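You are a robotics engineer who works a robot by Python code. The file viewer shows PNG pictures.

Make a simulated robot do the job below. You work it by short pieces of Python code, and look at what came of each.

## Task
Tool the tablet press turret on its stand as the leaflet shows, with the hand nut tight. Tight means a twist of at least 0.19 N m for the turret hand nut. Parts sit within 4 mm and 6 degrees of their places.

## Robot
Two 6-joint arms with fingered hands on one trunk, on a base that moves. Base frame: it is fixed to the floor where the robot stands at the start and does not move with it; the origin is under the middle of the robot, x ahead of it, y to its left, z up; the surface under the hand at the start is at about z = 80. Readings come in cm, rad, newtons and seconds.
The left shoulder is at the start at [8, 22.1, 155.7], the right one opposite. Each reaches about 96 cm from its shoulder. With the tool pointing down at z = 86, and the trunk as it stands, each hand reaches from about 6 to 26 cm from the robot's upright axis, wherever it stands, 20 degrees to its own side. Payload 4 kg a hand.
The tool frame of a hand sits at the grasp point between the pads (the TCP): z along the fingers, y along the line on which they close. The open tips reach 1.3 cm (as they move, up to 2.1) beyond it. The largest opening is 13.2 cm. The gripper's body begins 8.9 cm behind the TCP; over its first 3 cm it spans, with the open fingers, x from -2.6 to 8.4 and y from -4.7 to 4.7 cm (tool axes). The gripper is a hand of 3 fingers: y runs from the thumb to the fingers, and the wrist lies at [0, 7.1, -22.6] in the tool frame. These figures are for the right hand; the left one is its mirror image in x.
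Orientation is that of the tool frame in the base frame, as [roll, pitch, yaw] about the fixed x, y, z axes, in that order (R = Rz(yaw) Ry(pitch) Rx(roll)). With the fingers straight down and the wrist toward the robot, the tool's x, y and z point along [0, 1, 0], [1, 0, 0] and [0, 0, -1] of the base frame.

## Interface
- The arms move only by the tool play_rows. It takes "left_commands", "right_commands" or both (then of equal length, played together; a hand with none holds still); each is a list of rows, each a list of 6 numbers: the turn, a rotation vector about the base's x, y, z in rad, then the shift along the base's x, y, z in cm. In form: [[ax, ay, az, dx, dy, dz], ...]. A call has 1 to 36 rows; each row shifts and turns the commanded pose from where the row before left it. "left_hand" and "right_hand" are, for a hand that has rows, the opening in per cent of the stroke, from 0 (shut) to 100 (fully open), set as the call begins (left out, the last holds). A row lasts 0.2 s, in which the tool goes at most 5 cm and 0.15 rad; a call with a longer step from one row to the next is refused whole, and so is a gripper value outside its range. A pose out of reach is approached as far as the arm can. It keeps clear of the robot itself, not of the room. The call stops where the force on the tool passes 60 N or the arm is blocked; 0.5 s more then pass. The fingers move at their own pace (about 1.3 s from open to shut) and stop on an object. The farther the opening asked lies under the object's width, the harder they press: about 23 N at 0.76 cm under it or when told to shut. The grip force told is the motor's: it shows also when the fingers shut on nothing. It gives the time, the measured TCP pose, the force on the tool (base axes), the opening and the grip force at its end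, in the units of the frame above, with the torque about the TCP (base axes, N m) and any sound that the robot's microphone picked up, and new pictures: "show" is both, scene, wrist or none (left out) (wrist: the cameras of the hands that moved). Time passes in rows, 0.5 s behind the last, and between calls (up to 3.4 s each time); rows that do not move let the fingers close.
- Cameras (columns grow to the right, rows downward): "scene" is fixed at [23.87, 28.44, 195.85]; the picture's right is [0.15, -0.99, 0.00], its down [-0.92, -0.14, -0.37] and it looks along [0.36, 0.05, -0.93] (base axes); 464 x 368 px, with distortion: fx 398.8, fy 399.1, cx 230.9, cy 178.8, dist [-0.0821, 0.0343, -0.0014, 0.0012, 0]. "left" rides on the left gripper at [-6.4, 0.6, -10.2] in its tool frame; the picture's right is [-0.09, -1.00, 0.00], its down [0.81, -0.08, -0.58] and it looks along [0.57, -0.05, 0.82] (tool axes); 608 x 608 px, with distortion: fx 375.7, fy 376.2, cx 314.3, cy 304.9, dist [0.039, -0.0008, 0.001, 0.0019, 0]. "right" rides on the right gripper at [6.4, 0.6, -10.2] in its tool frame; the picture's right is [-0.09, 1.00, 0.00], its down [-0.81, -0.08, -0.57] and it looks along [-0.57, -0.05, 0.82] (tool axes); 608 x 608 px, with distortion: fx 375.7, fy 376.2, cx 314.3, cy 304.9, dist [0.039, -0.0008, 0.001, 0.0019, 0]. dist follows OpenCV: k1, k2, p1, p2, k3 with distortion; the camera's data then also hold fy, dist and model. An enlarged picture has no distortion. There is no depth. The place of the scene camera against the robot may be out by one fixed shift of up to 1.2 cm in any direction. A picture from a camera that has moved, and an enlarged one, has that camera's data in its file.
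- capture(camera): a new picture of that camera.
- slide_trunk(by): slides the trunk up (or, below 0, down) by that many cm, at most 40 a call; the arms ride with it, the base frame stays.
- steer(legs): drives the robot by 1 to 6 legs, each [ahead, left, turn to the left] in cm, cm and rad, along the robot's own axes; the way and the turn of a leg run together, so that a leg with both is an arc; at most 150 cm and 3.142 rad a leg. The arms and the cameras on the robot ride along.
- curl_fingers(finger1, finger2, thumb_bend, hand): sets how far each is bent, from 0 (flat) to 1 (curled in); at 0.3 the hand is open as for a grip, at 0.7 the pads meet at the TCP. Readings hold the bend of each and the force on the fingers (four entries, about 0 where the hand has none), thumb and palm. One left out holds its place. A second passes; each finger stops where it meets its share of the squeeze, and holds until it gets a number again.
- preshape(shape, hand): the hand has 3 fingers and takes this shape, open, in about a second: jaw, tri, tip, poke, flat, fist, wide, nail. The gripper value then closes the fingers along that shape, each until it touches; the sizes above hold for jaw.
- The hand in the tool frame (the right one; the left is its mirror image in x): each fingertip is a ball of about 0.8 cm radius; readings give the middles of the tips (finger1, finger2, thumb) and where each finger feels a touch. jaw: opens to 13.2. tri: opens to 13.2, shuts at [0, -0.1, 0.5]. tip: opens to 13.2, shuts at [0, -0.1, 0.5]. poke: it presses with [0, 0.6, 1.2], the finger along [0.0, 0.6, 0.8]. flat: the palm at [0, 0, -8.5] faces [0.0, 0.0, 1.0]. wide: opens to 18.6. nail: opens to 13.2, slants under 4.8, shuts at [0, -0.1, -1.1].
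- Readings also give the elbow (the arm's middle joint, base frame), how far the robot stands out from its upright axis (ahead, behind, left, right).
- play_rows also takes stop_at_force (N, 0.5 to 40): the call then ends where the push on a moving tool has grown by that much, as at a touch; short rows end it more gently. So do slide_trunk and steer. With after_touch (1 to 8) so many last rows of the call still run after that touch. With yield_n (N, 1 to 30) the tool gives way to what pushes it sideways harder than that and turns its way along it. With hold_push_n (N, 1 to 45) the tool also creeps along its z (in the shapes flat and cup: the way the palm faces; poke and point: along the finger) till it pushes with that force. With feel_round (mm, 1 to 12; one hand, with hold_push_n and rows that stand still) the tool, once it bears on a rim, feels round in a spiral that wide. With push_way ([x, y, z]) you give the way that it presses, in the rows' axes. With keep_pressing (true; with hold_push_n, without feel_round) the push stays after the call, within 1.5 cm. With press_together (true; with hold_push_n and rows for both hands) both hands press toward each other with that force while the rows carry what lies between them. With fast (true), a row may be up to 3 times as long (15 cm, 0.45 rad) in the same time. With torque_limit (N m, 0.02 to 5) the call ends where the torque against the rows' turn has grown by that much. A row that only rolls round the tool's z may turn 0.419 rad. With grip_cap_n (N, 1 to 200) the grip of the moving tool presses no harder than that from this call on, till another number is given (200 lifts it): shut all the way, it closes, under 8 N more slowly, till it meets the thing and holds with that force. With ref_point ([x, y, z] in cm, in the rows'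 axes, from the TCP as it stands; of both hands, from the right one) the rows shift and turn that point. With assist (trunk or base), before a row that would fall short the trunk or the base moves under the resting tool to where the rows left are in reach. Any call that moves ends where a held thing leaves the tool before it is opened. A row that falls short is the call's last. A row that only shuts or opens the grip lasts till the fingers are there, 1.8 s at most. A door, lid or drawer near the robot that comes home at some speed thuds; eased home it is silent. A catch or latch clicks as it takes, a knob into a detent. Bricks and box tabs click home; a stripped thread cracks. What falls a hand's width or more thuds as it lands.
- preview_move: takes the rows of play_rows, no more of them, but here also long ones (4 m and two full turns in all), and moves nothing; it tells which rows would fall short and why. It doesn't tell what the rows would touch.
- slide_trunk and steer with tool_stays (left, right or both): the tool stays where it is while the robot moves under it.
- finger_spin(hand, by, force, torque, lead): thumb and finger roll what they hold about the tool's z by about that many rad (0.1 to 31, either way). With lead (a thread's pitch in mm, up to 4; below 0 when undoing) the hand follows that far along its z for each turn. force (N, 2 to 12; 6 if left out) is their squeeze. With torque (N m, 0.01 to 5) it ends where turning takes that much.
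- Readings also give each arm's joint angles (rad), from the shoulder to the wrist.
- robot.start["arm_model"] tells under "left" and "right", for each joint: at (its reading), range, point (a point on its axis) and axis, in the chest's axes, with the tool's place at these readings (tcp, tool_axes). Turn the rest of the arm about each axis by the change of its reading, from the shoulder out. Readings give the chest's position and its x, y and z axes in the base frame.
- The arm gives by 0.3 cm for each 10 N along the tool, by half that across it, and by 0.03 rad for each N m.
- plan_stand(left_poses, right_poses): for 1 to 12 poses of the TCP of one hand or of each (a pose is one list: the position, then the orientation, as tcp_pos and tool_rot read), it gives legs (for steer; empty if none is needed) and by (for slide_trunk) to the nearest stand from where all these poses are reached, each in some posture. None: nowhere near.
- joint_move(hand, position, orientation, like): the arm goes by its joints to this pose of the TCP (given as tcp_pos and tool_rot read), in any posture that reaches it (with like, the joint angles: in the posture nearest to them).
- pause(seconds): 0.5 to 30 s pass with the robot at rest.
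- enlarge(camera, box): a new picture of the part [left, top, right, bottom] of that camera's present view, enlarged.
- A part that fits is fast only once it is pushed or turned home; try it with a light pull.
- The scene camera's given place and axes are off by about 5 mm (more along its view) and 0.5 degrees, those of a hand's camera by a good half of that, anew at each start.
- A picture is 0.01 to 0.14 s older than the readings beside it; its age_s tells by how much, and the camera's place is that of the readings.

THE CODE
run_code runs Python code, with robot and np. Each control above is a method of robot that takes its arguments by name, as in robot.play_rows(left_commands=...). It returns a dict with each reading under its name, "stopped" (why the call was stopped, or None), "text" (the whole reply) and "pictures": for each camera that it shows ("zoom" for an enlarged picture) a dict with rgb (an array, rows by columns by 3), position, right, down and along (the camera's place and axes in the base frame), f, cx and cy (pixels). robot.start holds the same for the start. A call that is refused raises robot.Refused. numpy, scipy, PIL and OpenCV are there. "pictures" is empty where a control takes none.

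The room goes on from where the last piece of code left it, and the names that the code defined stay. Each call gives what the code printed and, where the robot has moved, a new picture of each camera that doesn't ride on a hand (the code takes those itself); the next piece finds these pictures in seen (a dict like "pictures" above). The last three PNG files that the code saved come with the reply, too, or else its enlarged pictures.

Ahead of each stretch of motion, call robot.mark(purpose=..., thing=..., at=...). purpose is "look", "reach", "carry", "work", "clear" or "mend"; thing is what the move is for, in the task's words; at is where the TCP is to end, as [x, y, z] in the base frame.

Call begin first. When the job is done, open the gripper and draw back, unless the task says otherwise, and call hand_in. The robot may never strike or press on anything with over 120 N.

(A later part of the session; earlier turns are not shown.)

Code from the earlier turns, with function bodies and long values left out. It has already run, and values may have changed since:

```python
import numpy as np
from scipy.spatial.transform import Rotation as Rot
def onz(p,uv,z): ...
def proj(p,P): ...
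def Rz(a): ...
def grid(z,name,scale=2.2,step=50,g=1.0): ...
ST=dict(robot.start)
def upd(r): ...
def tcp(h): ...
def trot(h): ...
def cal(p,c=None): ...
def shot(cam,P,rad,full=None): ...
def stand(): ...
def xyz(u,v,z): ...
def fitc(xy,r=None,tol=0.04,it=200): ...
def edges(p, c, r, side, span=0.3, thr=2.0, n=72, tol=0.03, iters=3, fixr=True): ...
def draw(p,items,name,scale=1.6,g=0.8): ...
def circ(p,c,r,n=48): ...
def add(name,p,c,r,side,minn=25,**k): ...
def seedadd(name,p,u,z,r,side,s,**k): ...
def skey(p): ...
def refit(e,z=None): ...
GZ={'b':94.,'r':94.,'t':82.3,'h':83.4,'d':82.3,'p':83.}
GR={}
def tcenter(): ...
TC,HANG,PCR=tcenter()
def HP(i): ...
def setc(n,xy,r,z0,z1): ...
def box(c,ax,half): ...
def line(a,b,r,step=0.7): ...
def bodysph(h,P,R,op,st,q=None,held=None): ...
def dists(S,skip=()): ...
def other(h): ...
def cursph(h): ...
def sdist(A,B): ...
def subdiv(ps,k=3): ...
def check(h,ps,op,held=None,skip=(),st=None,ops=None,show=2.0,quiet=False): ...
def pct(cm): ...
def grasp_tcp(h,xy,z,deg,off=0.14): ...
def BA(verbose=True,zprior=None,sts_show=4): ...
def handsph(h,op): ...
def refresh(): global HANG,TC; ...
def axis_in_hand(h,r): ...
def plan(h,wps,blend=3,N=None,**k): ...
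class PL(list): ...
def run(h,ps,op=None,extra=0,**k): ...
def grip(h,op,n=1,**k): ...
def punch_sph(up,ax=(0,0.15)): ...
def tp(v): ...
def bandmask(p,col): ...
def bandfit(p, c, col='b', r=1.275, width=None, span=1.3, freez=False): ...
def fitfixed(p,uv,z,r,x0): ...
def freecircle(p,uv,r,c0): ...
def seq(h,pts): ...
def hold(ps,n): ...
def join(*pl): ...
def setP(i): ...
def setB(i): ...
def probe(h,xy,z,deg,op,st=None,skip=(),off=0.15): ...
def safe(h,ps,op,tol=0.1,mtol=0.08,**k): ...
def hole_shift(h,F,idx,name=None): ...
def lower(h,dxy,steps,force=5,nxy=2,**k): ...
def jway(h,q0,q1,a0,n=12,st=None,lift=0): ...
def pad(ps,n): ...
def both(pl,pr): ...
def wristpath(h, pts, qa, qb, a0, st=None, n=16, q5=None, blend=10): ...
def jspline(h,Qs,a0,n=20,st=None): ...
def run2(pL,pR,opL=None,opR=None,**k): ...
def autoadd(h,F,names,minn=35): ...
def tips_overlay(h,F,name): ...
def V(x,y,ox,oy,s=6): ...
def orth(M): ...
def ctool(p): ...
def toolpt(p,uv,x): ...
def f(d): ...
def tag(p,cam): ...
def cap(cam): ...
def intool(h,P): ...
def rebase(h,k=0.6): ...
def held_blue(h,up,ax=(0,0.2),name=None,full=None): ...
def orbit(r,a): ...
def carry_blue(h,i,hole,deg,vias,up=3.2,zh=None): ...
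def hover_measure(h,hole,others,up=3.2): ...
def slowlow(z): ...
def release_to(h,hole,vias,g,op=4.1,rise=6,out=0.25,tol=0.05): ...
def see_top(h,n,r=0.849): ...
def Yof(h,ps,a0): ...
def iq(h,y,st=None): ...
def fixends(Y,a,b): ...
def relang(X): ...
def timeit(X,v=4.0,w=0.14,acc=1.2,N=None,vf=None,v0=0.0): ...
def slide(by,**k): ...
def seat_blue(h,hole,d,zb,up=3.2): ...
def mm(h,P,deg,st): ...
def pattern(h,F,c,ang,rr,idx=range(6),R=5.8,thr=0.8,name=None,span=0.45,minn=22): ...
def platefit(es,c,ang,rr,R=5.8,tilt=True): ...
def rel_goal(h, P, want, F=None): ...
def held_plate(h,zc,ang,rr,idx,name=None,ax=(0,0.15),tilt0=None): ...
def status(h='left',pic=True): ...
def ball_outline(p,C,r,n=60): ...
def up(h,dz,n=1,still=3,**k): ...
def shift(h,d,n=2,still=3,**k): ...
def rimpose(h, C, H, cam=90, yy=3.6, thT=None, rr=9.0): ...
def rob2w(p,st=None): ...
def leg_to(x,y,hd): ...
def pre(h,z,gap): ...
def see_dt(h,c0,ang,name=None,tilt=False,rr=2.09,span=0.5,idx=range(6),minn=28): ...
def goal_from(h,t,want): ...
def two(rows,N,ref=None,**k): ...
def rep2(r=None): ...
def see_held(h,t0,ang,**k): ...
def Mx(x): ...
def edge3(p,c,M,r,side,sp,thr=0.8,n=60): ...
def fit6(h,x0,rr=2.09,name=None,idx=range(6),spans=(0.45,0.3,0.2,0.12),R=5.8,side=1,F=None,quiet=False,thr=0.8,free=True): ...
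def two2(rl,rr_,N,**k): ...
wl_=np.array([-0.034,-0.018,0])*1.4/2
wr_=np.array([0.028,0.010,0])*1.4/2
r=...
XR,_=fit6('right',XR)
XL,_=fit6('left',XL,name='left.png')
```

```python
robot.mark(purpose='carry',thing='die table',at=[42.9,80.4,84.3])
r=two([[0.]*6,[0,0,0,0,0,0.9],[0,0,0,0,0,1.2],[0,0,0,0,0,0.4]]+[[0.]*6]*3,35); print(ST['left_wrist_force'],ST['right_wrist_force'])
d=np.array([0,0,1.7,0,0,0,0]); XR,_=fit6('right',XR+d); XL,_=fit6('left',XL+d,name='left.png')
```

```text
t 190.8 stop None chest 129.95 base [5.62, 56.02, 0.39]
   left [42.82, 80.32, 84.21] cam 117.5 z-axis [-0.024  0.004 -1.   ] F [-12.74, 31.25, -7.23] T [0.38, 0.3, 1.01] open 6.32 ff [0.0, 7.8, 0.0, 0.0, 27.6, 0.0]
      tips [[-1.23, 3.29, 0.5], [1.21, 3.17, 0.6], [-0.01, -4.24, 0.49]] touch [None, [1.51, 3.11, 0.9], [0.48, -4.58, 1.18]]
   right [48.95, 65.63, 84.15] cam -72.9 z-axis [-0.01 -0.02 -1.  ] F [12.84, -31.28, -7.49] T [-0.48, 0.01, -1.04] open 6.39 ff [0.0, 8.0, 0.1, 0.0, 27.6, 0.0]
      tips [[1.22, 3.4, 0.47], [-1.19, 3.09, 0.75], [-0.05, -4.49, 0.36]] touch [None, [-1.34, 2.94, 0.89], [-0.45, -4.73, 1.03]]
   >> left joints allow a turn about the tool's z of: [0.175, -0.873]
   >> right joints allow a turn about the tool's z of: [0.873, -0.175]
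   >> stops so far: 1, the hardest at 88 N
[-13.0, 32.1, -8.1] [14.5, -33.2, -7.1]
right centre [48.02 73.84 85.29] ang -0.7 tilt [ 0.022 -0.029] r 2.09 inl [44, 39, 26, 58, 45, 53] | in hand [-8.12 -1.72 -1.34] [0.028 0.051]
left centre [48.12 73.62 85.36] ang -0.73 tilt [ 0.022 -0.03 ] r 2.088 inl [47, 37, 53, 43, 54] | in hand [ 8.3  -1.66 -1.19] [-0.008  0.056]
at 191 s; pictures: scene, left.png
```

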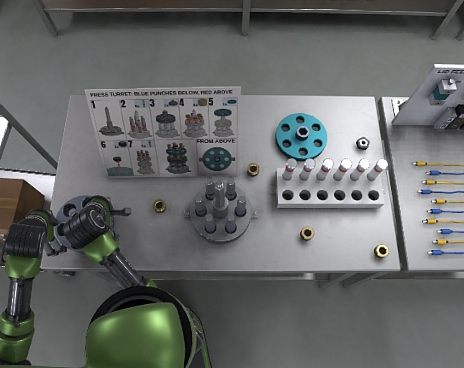

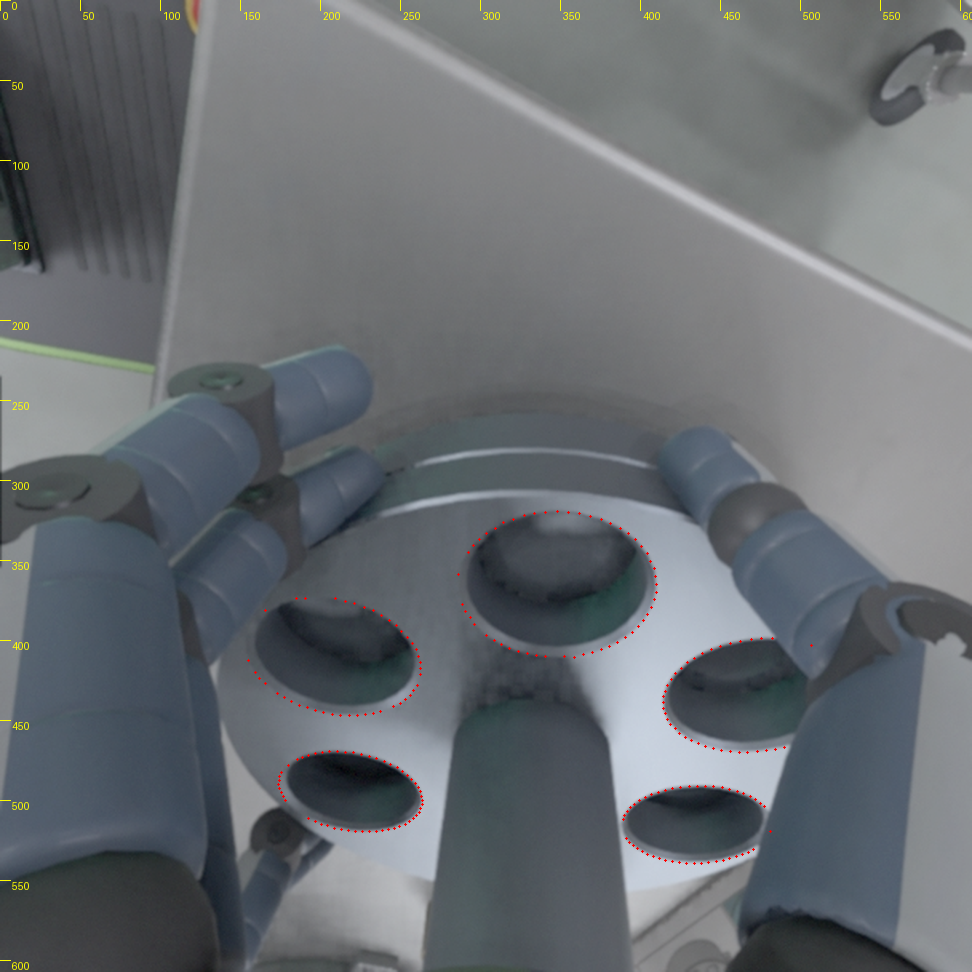

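```python
def trunk2(by,**k):
    r=upd(robot.slide_trunk(by=float(by),**k)); rep2(r); return r
robot.mark(purpose='carry',thing='die table',at=[42.9,80.3,88.2])
r=trunk2(4.0)
d=np.array([0,0,4,0,0,0,0]); XR,_=fit6('right',XR+d); XL,_=fit6('left',XL+d)
```

```text
t 192.0 stop None chest 133.86 base [5.62, 56.02, 0.39]
   left [42.95, 80.46, 88.11] cam 117.7 z-axis [-0.023  0.005 -1.   ] F [-13.2, 32.2, -7.8] T [0.38, 0.32, 1.03] open 6.33 ff [0.0, 7.6, 0.0, 0.0, 27.8, 0.1]
      tips [[-1.23, 3.29, 0.5], [1.21, 3.17, 0.6], [0.05, -4.43, 0.47]] touch [None, [1.46, 3.18, 0.82], [0.43, -4.6, 1.14]]
   right [48.86, 65.68, 88.1] cam -72.9 z-axis [-0.01 -0.02 -1.  ] F [14.0, -32.0, -8.0] T [-0.44, 0.02, -1.06] open 6.47 ff [0.0, 7.9, 0.1, 0.0, 27.8, 0.0]
      tips [[1.22, 3.4, 0.47], [-1.19, 3.09, 0.75], [-0.05, -4.49, 0.36]] touch [None, [-1.36, 3.0, 0.95], [-0.47, -4.79, 1.05]]
   >> stops so far: 1, the hardest at 88 N
right centre [48.15 73.87 89.12] ang -0.71 tilt [ 0.024 -0.034] r 2.089 inl [45, 38, 24, 59, 48, 52] | in hand [-8.11 -1.74 -1.34] [0.03  0.054]
left centre [48.42 73.61 89.25] ang -0.68 tilt [ 0.025 -0.034] r 2.088 inl [46, 39, 52, 46, 56, 4] | in hand [ 8.3  -1.67 -1.17] [-0.007  0.059]
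at 192 s; pictures: scene, 661_zoom.png, 662_zoom.png, 663_zoom.png
```

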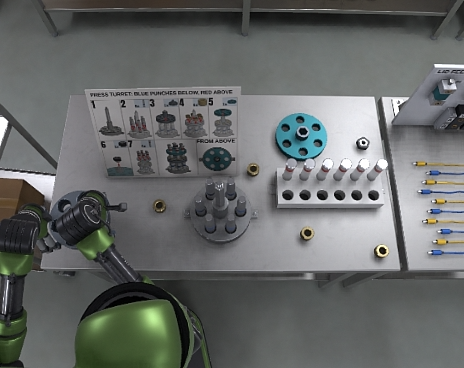

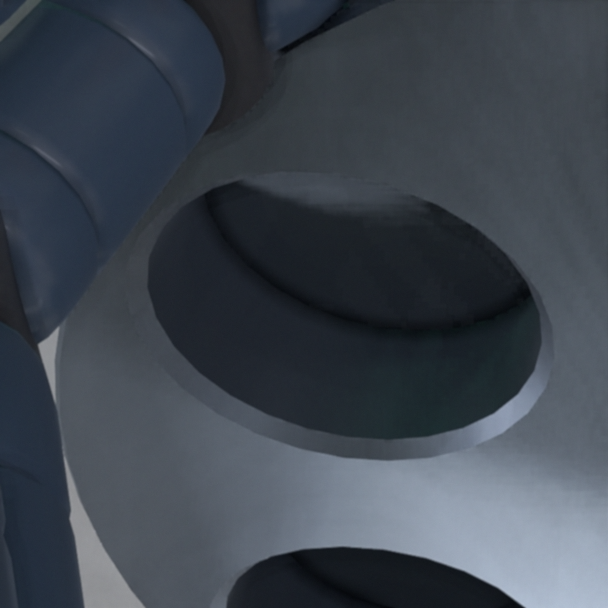

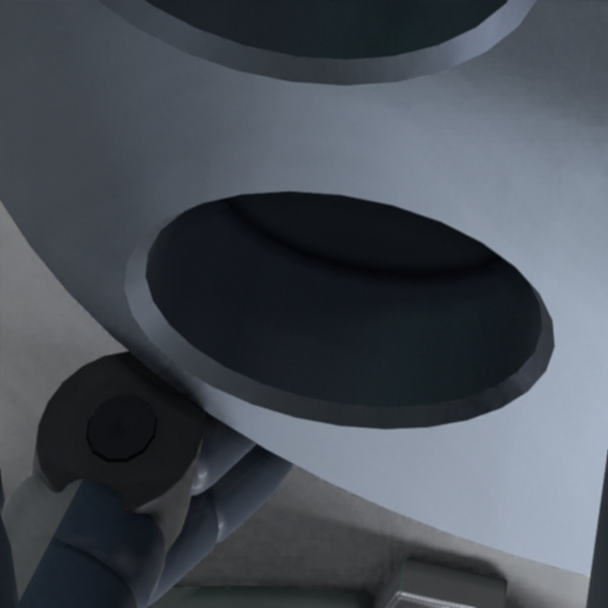

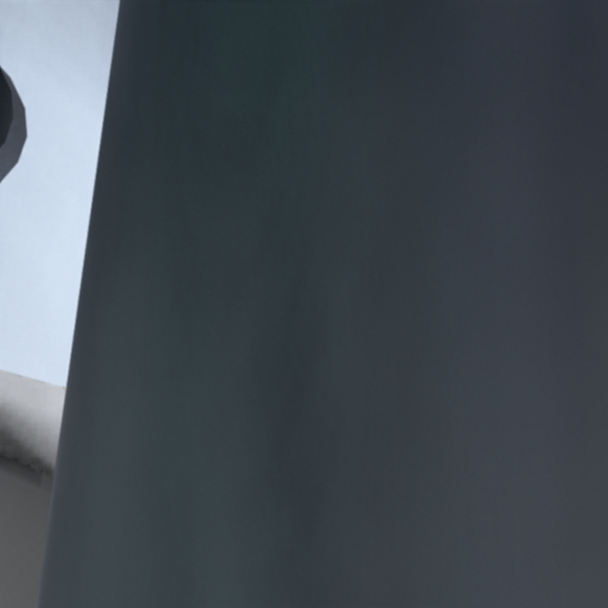

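```python
robot.mark(purpose='carry',thing='die table',at=[42.9,80.4,110.5])
r=trunk2(22.5)
d=np.array([0,0,22.5,0,0,0,0]); XR,_=fit6('right',XR+d); XL,_=fit6('left',XL+d,name='left.png')
X=(XR+XL)/2; s=stand(); rel=Rz(-s[2])@(X[:3]-np.array([s[0],s[1],0])); hd=s[2]+np.radians(-21.45-X[3]); spl=np.r_[np.array(TC[:2])-(Rz(hd)@rel)[:2],hd]; print(rel,spl,leg_to(*spl))
```

```text
t 195.2 stop None chest 156.38 base [5.62, 56.02, 0.39]
   left [42.97, 80.31, 110.52] cam 117.6 z-axis [-0.026  0.002 -1.   ] F [-14.0, 31.9, -8.0] T [0.36, 0.32, 1.07] open 6.35 ff [0.0, 7.0, 0.0, 0.0, 28.2, 0.1]
      tips [[-1.23, 3.29, 0.5], [1.21, 3.17, 0.6], [0.05, -4.43, 0.47]] touch [None, [1.52, 3.01, 0.97], [0.56, -4.57, 1.17]]
   right [48.95, 65.53, 110.44] cam -73.1 z-axis [-0.01 -0.02 -1.  ] F [12.4, -32.1, -6.6] T [-0.49, -0.01, -1.11] open 6.47 ff [0.1, 7.1, 0.0, 0.0, 28.3, 0.1]
      tips [[1.22, 3.4, 0.47], [-1.19, 3.09, 0.75], [-0.05, -4.49, 0.36]] touch [None, [-1.44, 3.0, 0.91], [-0.56, -4.78, 1.15]]
   >> stops so far: 1, the hardest at 88 N
right centre [ 48.32  73.87 111.59] ang -0.83 tilt [ 0.023 -0.033] r 2.089 inl [45, 41, 24, 56, 53, 52] | in hand [-8.11 -1.74 -1.33] [0.03  0.054]
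left centre [ 48.35  73.5  111.67] ang -0.98 tilt [ 0.025 -0.033] r 2.087 inl [47, 39, 53, 50, 54] | in hand [ 8.29 -1.67 -1.16] [-0.008  0.062]
[ 46.224   0.101 111.631] [12.021 33.233  0.031] [1.500745662714868, -23.749183173896732, -0.35853121089454437]
at 195 s; pictures: scene, left.png
```

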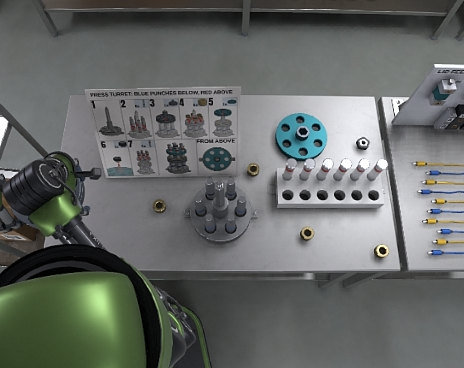

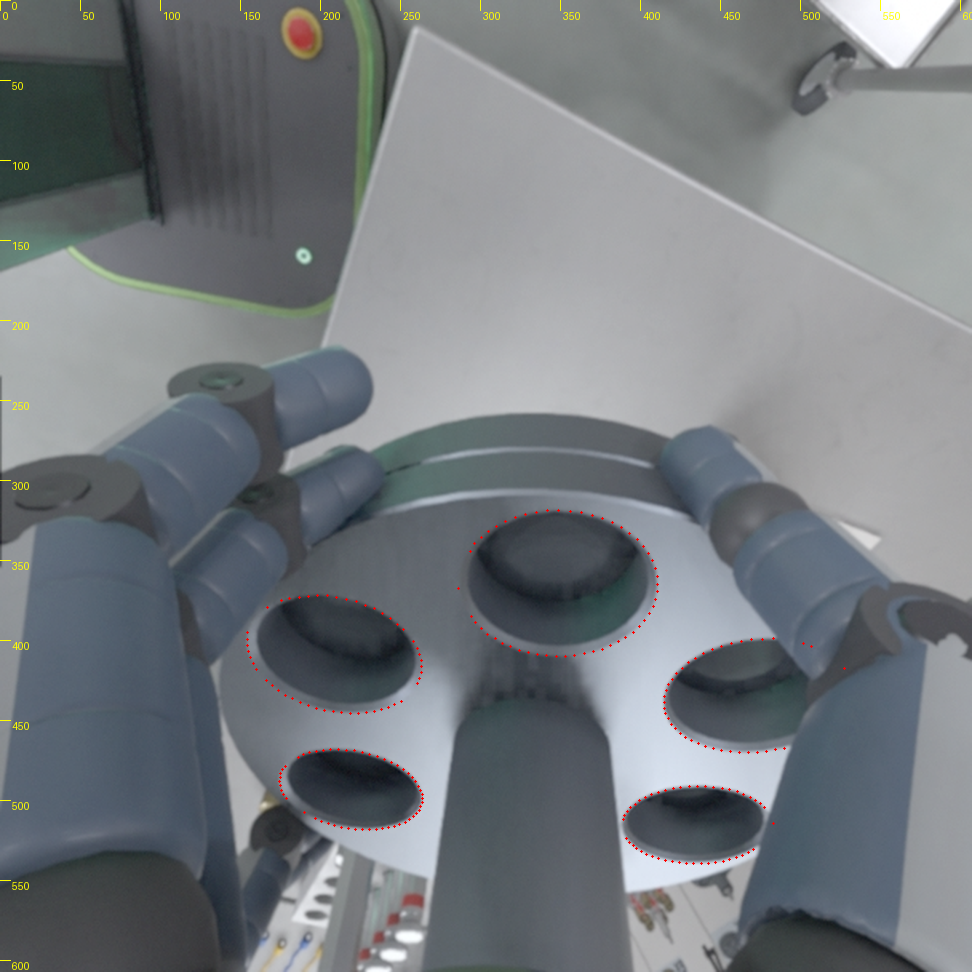

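```python
def in_hand(h,x,F): return (F['Rt'].T@(x[:3]-F['tcp']), F['Rt'].T@Mx(x))
def from_hand(h,ih):
    P=tcp(h)+trot(h)@ih[0]; M=trot(h)@ih[1]; z=M[:,2]; ax=np.cross([0,0,1.],z); ax=ax/(np.linalg.norm(ax)+1e-12)*np.arccos(np.clip(z[2],-1,1)); Mz=Rot.from_rotvec(ax).as_matrix().T@M
    return np.r_[P,np.degrees(np.arctan2(Mz[1,0],Mz[0,0])),ax[:2]]
IH={'left':in_hand('left',XL,cap('left')),'right':in_hand('right',XR,cap('right'))}
robot.mark(purpose='carry',thing='die table',at=[56.8,43.0,110.5])
r=upd(robot.steer(legs=[leg_to(*spl)])); rep2(r)
XR,FR=fit6('right',from_hand('right',IH['right']),name='right.png'); XL,FL=fit6('left',from_hand('left',IH['left']),name='left.png')
```

```text
t 197.9 stop None chest 156.27 base [12.38, 33.82, 0.025]
   left [55.31, 42.68, 110.67] cam 96.7 z-axis [-0.024  0.011 -1.   ] F [0.7, 34.0, -6.8] T [0.41, 0.23, 1.13] open 6.35 ff [0.0, 6.3, 0.0, 0.0, 28.8, 0.1]
      tips [[-1.23, 3.29, 0.5], [1.21, 3.17, 0.6], [0.05, -4.43, 0.47]] touch [None, [1.35, 3.01, 0.87], [0.49, -4.73, 1.31]]
   right [55.71, 26.96, 110.63] cam -93.9 z-axis [-0.016 -0.016 -1.   ] F [1.0, -34.6, -7.0] T [-0.46, 0.19, -1.07] open 6.47 ff [0.0, 7.4, 0.0, 0.0, 27.8, 0.0]
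      tips [[1.22, 3.4, 0.47], [-1.19, 3.09, 0.75], [-0.05, -4.49, 0.36]] touch [None, [-1.38, 3.05, 0.91], [-0.48, -4.77, 1.11]]
   >> stops so far: 1, the hardest at 88 N
right centre [ 58.01  34.81 111.68] ang -21.56 tilt [ 0.009 -0.041] r 2.089 inl [42, 39, 21, 59, 49, 54] | in hand [-8.12 -1.74 -1.31] [0.027 0.055]
left centre [ 58.11  34.65 111.78] ang -21.6 tilt [ 0.008 -0.04 ] r 2.087 inl [49, 40, 55, 46, 58, 4] | in hand [ 8.29 -1.68 -1.17] [-0.01   0.062]
at 198 s; pictures: scene, right.png, left.png
```

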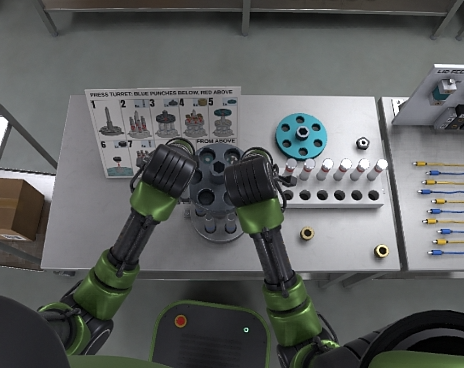

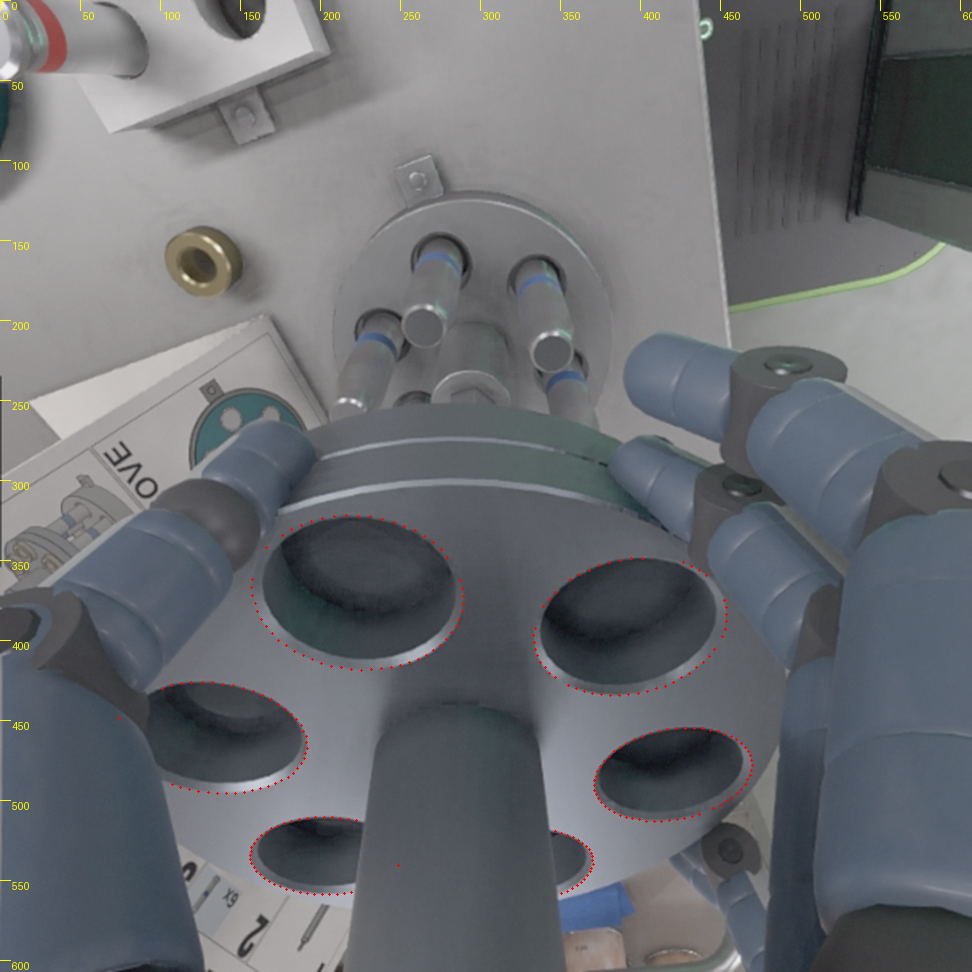

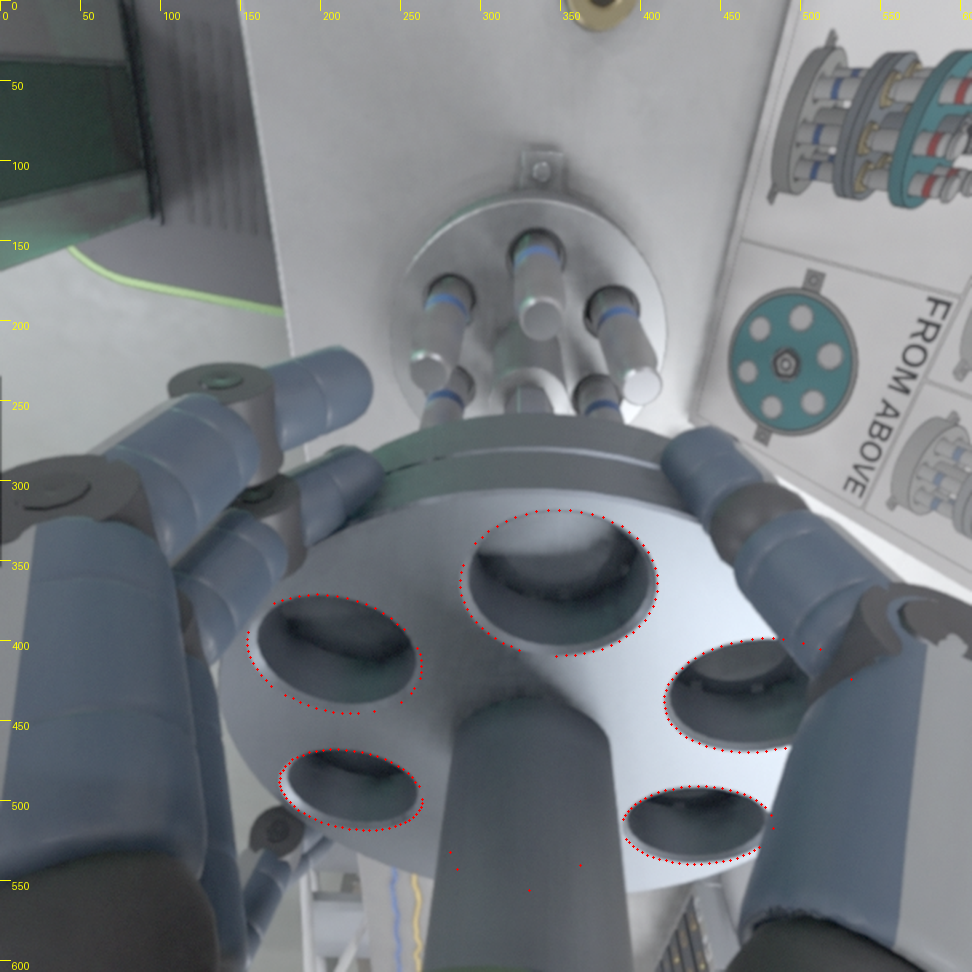

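```python
def turret_in(h,F,name,off=(0,0)):
    its=[]; out={}; o=np.r_[off,0]
    for i in ((0,1,5) if h=='left' else (3,4)):
        P=np.r_[np.array(TC[:2])+5.8*np.array([np.cos(np.radians(HANG[i])),np.sin(np.radians(HANG[i]))]),94.9]+o
        p=shot(h,P,1.6,F); e=edges(p,P,0.849,-1,span=0.4,thr=1.0)
        if e: print('  top',i,np.round(e['c'][:2]-P[:2]+o[:2],2),round(e['r'],3),len(e['uv'])); its.append(proj(cal(F),onz(cal(p),e['uv'],94.9))); out[i]=e
    P=np.r_[TC[:2],91.5]+o; p=shot(h,P,2.9,F); grid(p,name+'_c.png',1.5,g=0.7); out['cp']=p
    draw(F,its,name+'.png',1.6,g=0.7); return out
oR=turret_in('right',FR,'right'); oL=turret_in('left',FL,'left')
```

```text
  top 3 [ 0.01 -0.75] 0.813 12
  top 4 [-0.19  0.14] 0.914 5
  top 0 [-0.01  0.31] 0.834 18
  top 1 [-0.08  0.49] 0.902 17
  top 5 [-0.07  0.27] 0.892 16
at 198 s; pictures: right.png, left_c.png, left.png
```

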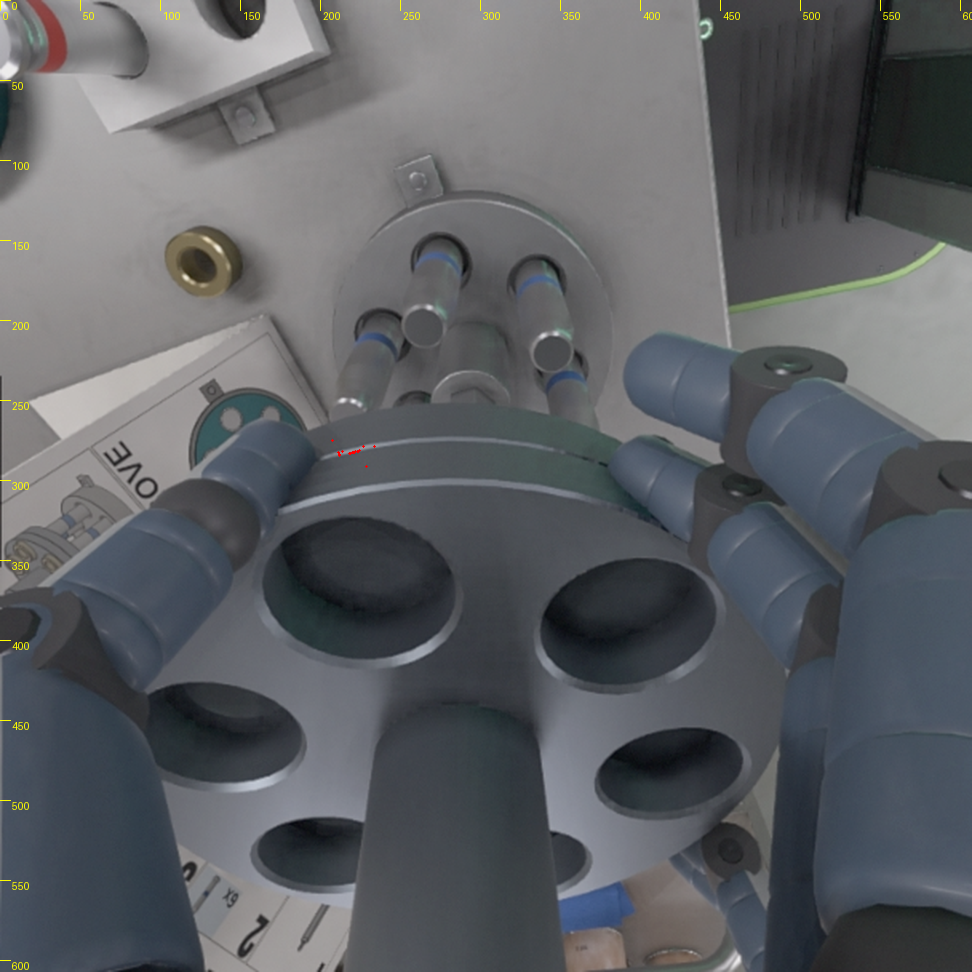

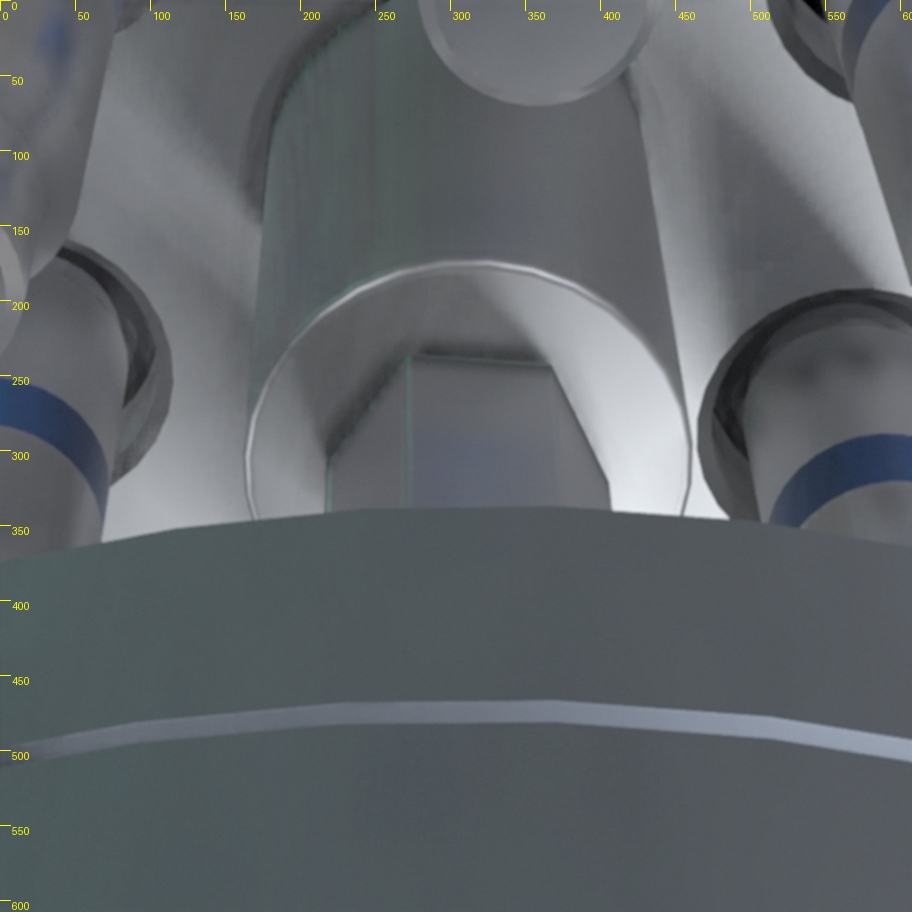

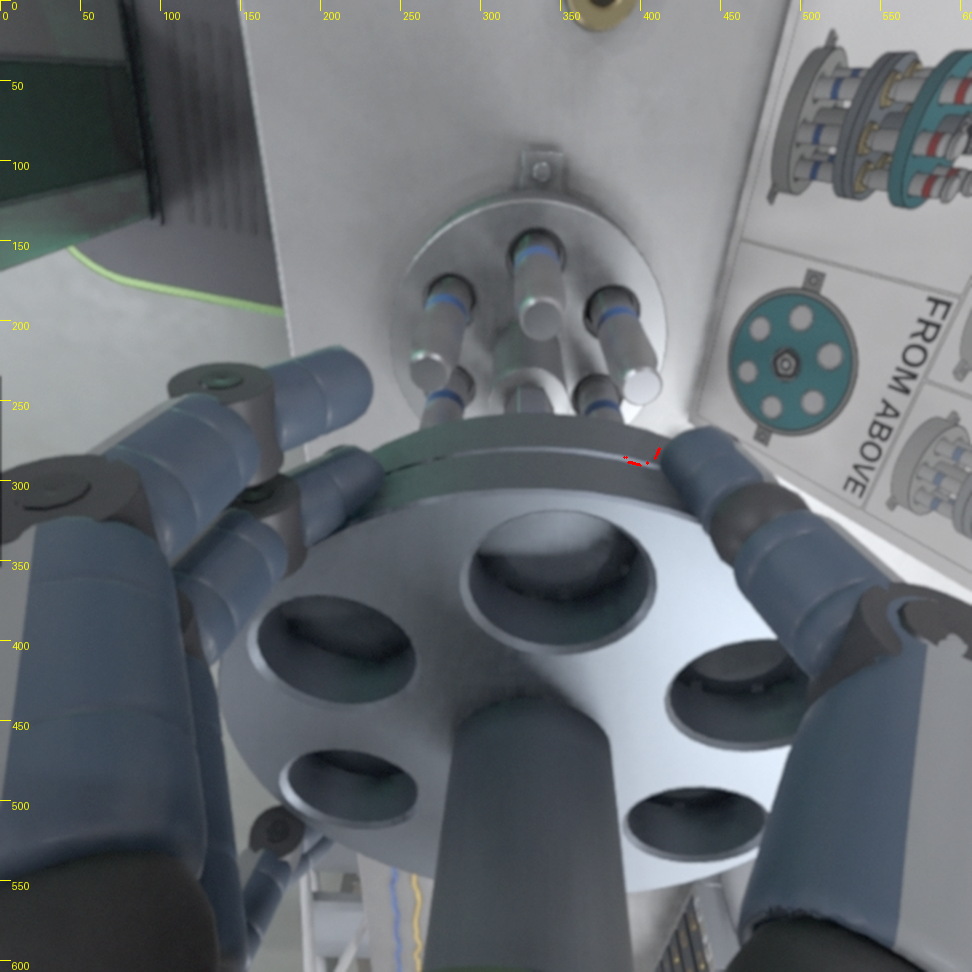

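```python
def turret_in(h,F,name,off=(0,0),idx=None):
    its=[]; out={}; o=np.r_[off,0]
    for i in (idx or ((0,1,5) if h=='left' else (3,4))):
        P=np.r_[HP(i),94.9]+o
        p=shot(h,P,1.6,F); e=edges(p,P,0.849,-1,span=0.35,thr=0.6)
        if e:
            c=freecircle(p,e['uv'],0.849,e['c']); print('  top',i,np.round(e['c'][:2]-HP(i),2),round(e['r'],3),len(e['uv']),'free z',round(c[2],2)); its.append(proj(cal(F),onz(cal(p),e['uv'],94.9))); out[i]=e
        P=np.r_[HP(i),GZ['h']]+o; p=shot(h,P,2.3,F); e=edges(p,P,GR['h'],1,span=0.35,thr=0.8)
        if e: print('     hole',i,np.round(e['c'][:2]-HP(i),2),round(e['r'],3),len(e['uv'])); its.append(proj(cal(F),onz(cal(p),e['uv'],GZ['h']))); out['h%d'%i]=e
    P=np.r_[TC[:2],91.5]+o; p=shot(h,P,2.9,F); e=edges(p,P,2.14,-1,span=0.3,thr=0.8,fixr=False); out['c']=e
    if e: print('  collar',np.round(e['c'][:2]-TC[:2],2),round(e['r'],3),len(e['uv'])); draw(p,[e],name+'_c.png',1.5,g=0.7)
    draw(F,its,name+'.png',1.6,g=0.7); return out
oL=turret_in('left',FL,'left'); oR=turret_in('right',FR,'right')
```

```text
top 0 [0.13 0.09] 0.845 57 free z 94.77
     hole 0 [0.15 0.03] 1.83 55
  top 1 [0.15 0.09] 0.849 70 free z 94.9
     hole 1 [0.15 0.03] 1.826 58
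  top 5 [0.1  0.05] 0.843 65 free z 94.72
     hole 5 [0.16 0.01] 1.836 49
  collar [ 0.16 -0.01] 2.128 36
  top 3 [0.07 0.13] 0.842 72 free z 94.68
     hole 3 [0.08 0.22] 1.827 54
  top 4 [0.07 0.1 ] 0.843 72 free z 94.7
     hole 4 [0.09 0.2 ] 1.824 53
  collar [0.04 0.19] 2.108 38
at 198 s; pictures: left.png, right_c.png, right.png
```

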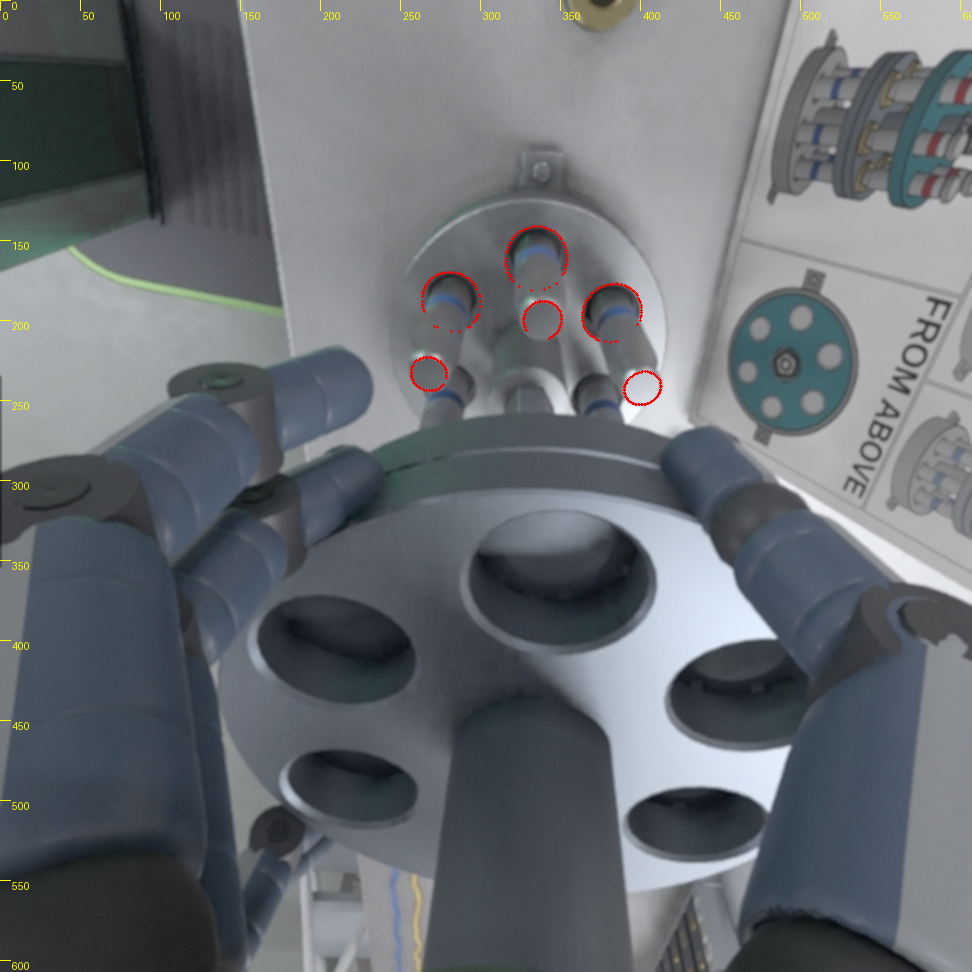

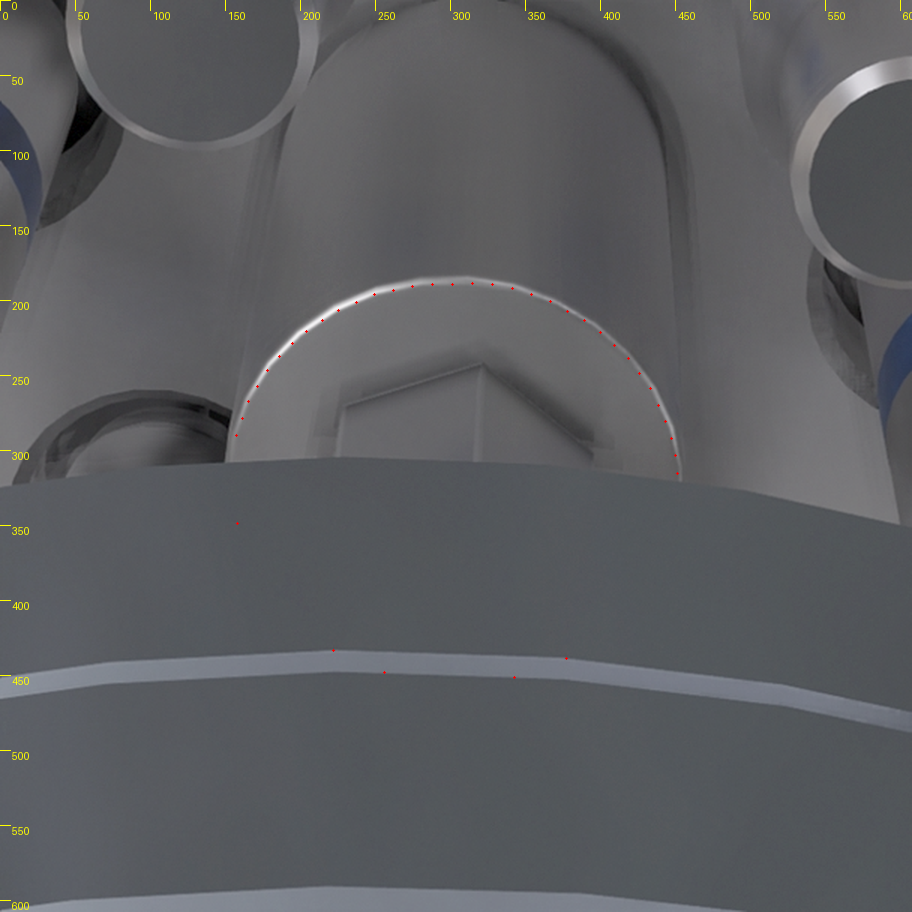

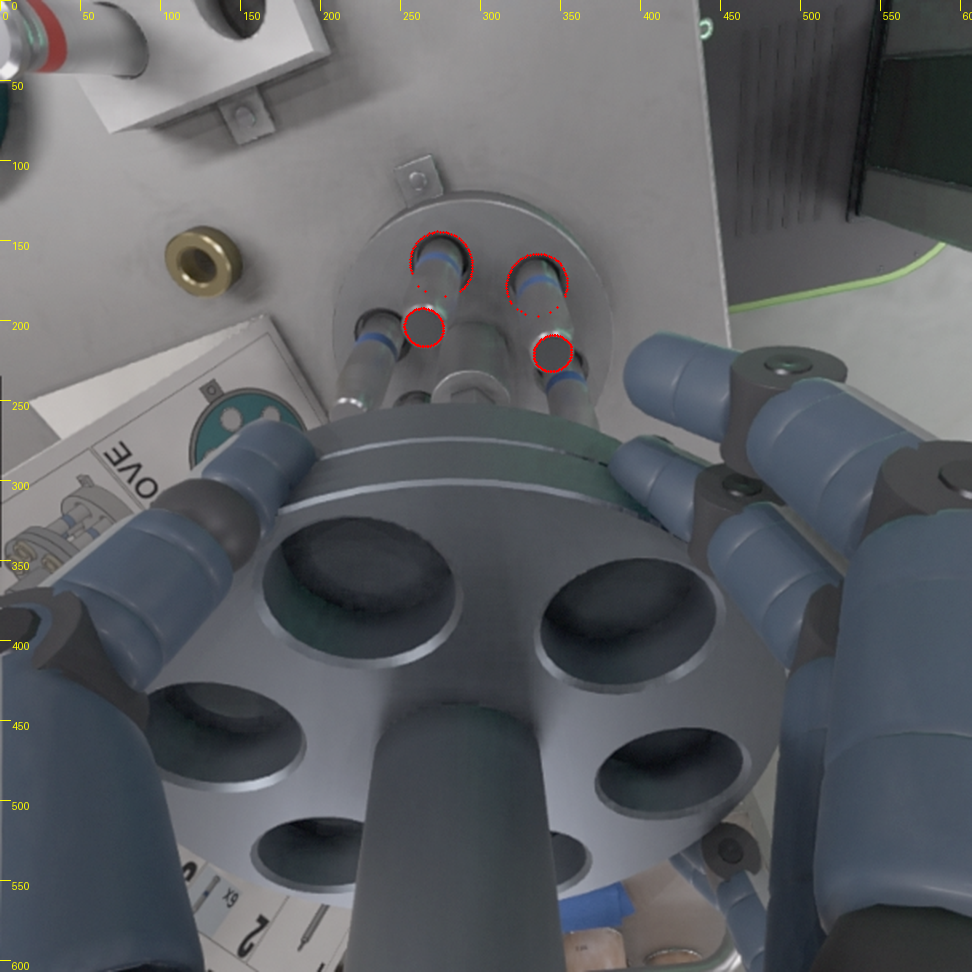

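```python
def move_plate(X,rot,d,n=3,still=2,N=35,prof=None,**k):
    w=np.array(prof if prof is not None else np.ones(n),float); w/=w.sum()
    rows=[[*(np.array(rot)*a),*(np.array(d)*a)] for a in w]+[[0.]*6]*still
    return two([[float(v) for v in r] for r in rows],N,ref=X[:3]-tcp('right'),**k)
def remeasure(name=None,turret=True):
    global XR,XL,FR,FL
    XR,FR=fit6('right',from_hand('right',IH['right']),name=name and 'right.png'); XL,FL=fit6('left',from_hand('left',IH['left']),name=name and 'left.png')
    IH['left']=in_hand('left',XL,FL); IH['right']=in_hand('right',XR,FR)
IH={'left':in_hand('left',XL,FL),'right':in_hand('right',XR,FR)}
robot.mark(purpose='carry',thing='die table',at=[55.5,42.8,108.5])
r=move_plate(XR,[-0.0085,0.0405,0.002],[0.265,0.155,-2.1],prof=[1,1.5,1.5,1])
remeasure(); oL=turret_in('left',FL,'left',off=(0.12,0.05)); oR=turret_in('right',FR,'right',off=(0.07,0.15))
```

```text
t 199.2 stop None chest 156.4 base [12.37, 33.83, 0.025]
   left [55.59, 42.85, 108.55] cam 97.0 z-axis [-0.061  0.001 -0.998] F [-0.2, 34.39, -8.17] T [0.53, 0.23, 1.2] open 6.37 ff [0.0, 5.7, 0.0, 0.1, 29.9, 0.0]
      tips [[-1.23, 3.29, 0.5], [1.21, 3.17, 0.6], [0.05, -4.43, 0.47]] touch [None, [1.35, 3.01, 0.69], [0.47, -4.66, 1.24]]
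   right [55.91, 27.05, 108.66] cam -93.6 z-axis [-0.059 -0.025 -0.998] F [0.8, -34.29, -7.12] T [-0.46, 0.15, -1.16] open 6.49 ff [0.0, 7.1, 0.0, 0.0, 28.8, 0.1]
      tips [[1.22, 3.4, 0.47], [-1.19, 3.09, 0.75], [-0.05, -4.49, 0.36]] touch [None, [-1.4, 2.86, 0.84], [-0.53, -4.87, 1.09]]
   >> left joints allow a turn about the tool's z of: [0.175, -0.873]
   >> right joints allow a turn about the tool's z of: [0.873, -0.175]
   >> stops so far: 1, the hardest at 88 N
right centre [ 58.26  34.91 109.47] ang -21.41 tilt [-0.    -0.005] r 2.089 inl [42, 39, 23, 56, 49, 54] | in hand [-8.11 -1.74 -1.31] [0.03  0.061]
left centre [ 58.3   34.77 109.63] ang -21.28 tilt [ 0.001 -0.005] r 2.087 inl [47, 39, 57, 46, 58] | in hand [ 8.29 -1.69 -1.14] [-0.007  0.064]
  top 0 [0.06 0.08] 0.843 68 free z 94.73
     hole 0 [0.07 0.02] 1.831 52
  top 1 [0.07 0.09] 0.847 68 free z 94.83
     hole 1 [0.07 0.03] 1.825 54
  top 5 [0.04 0.05] 0.842 71 free z 94.71
     hole 5 [0.09 0.01] 1.833 49
  collar [0.03 0.04] 2.074 25
  top 3 [0.02 0.01] 0.838 72 free z 94.59
     hole 3 [0.01 0.1 ] 1.823 57
  top 4 [ 0.05 -0.  ] 0.838 72 free z 94.6
     hole 4 [0.05 0.09] 1.822 54
  collar [0.01 0.09] 2.124 20
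at 199 s; pictures: scene, left.png, right_c.png, right.png
```

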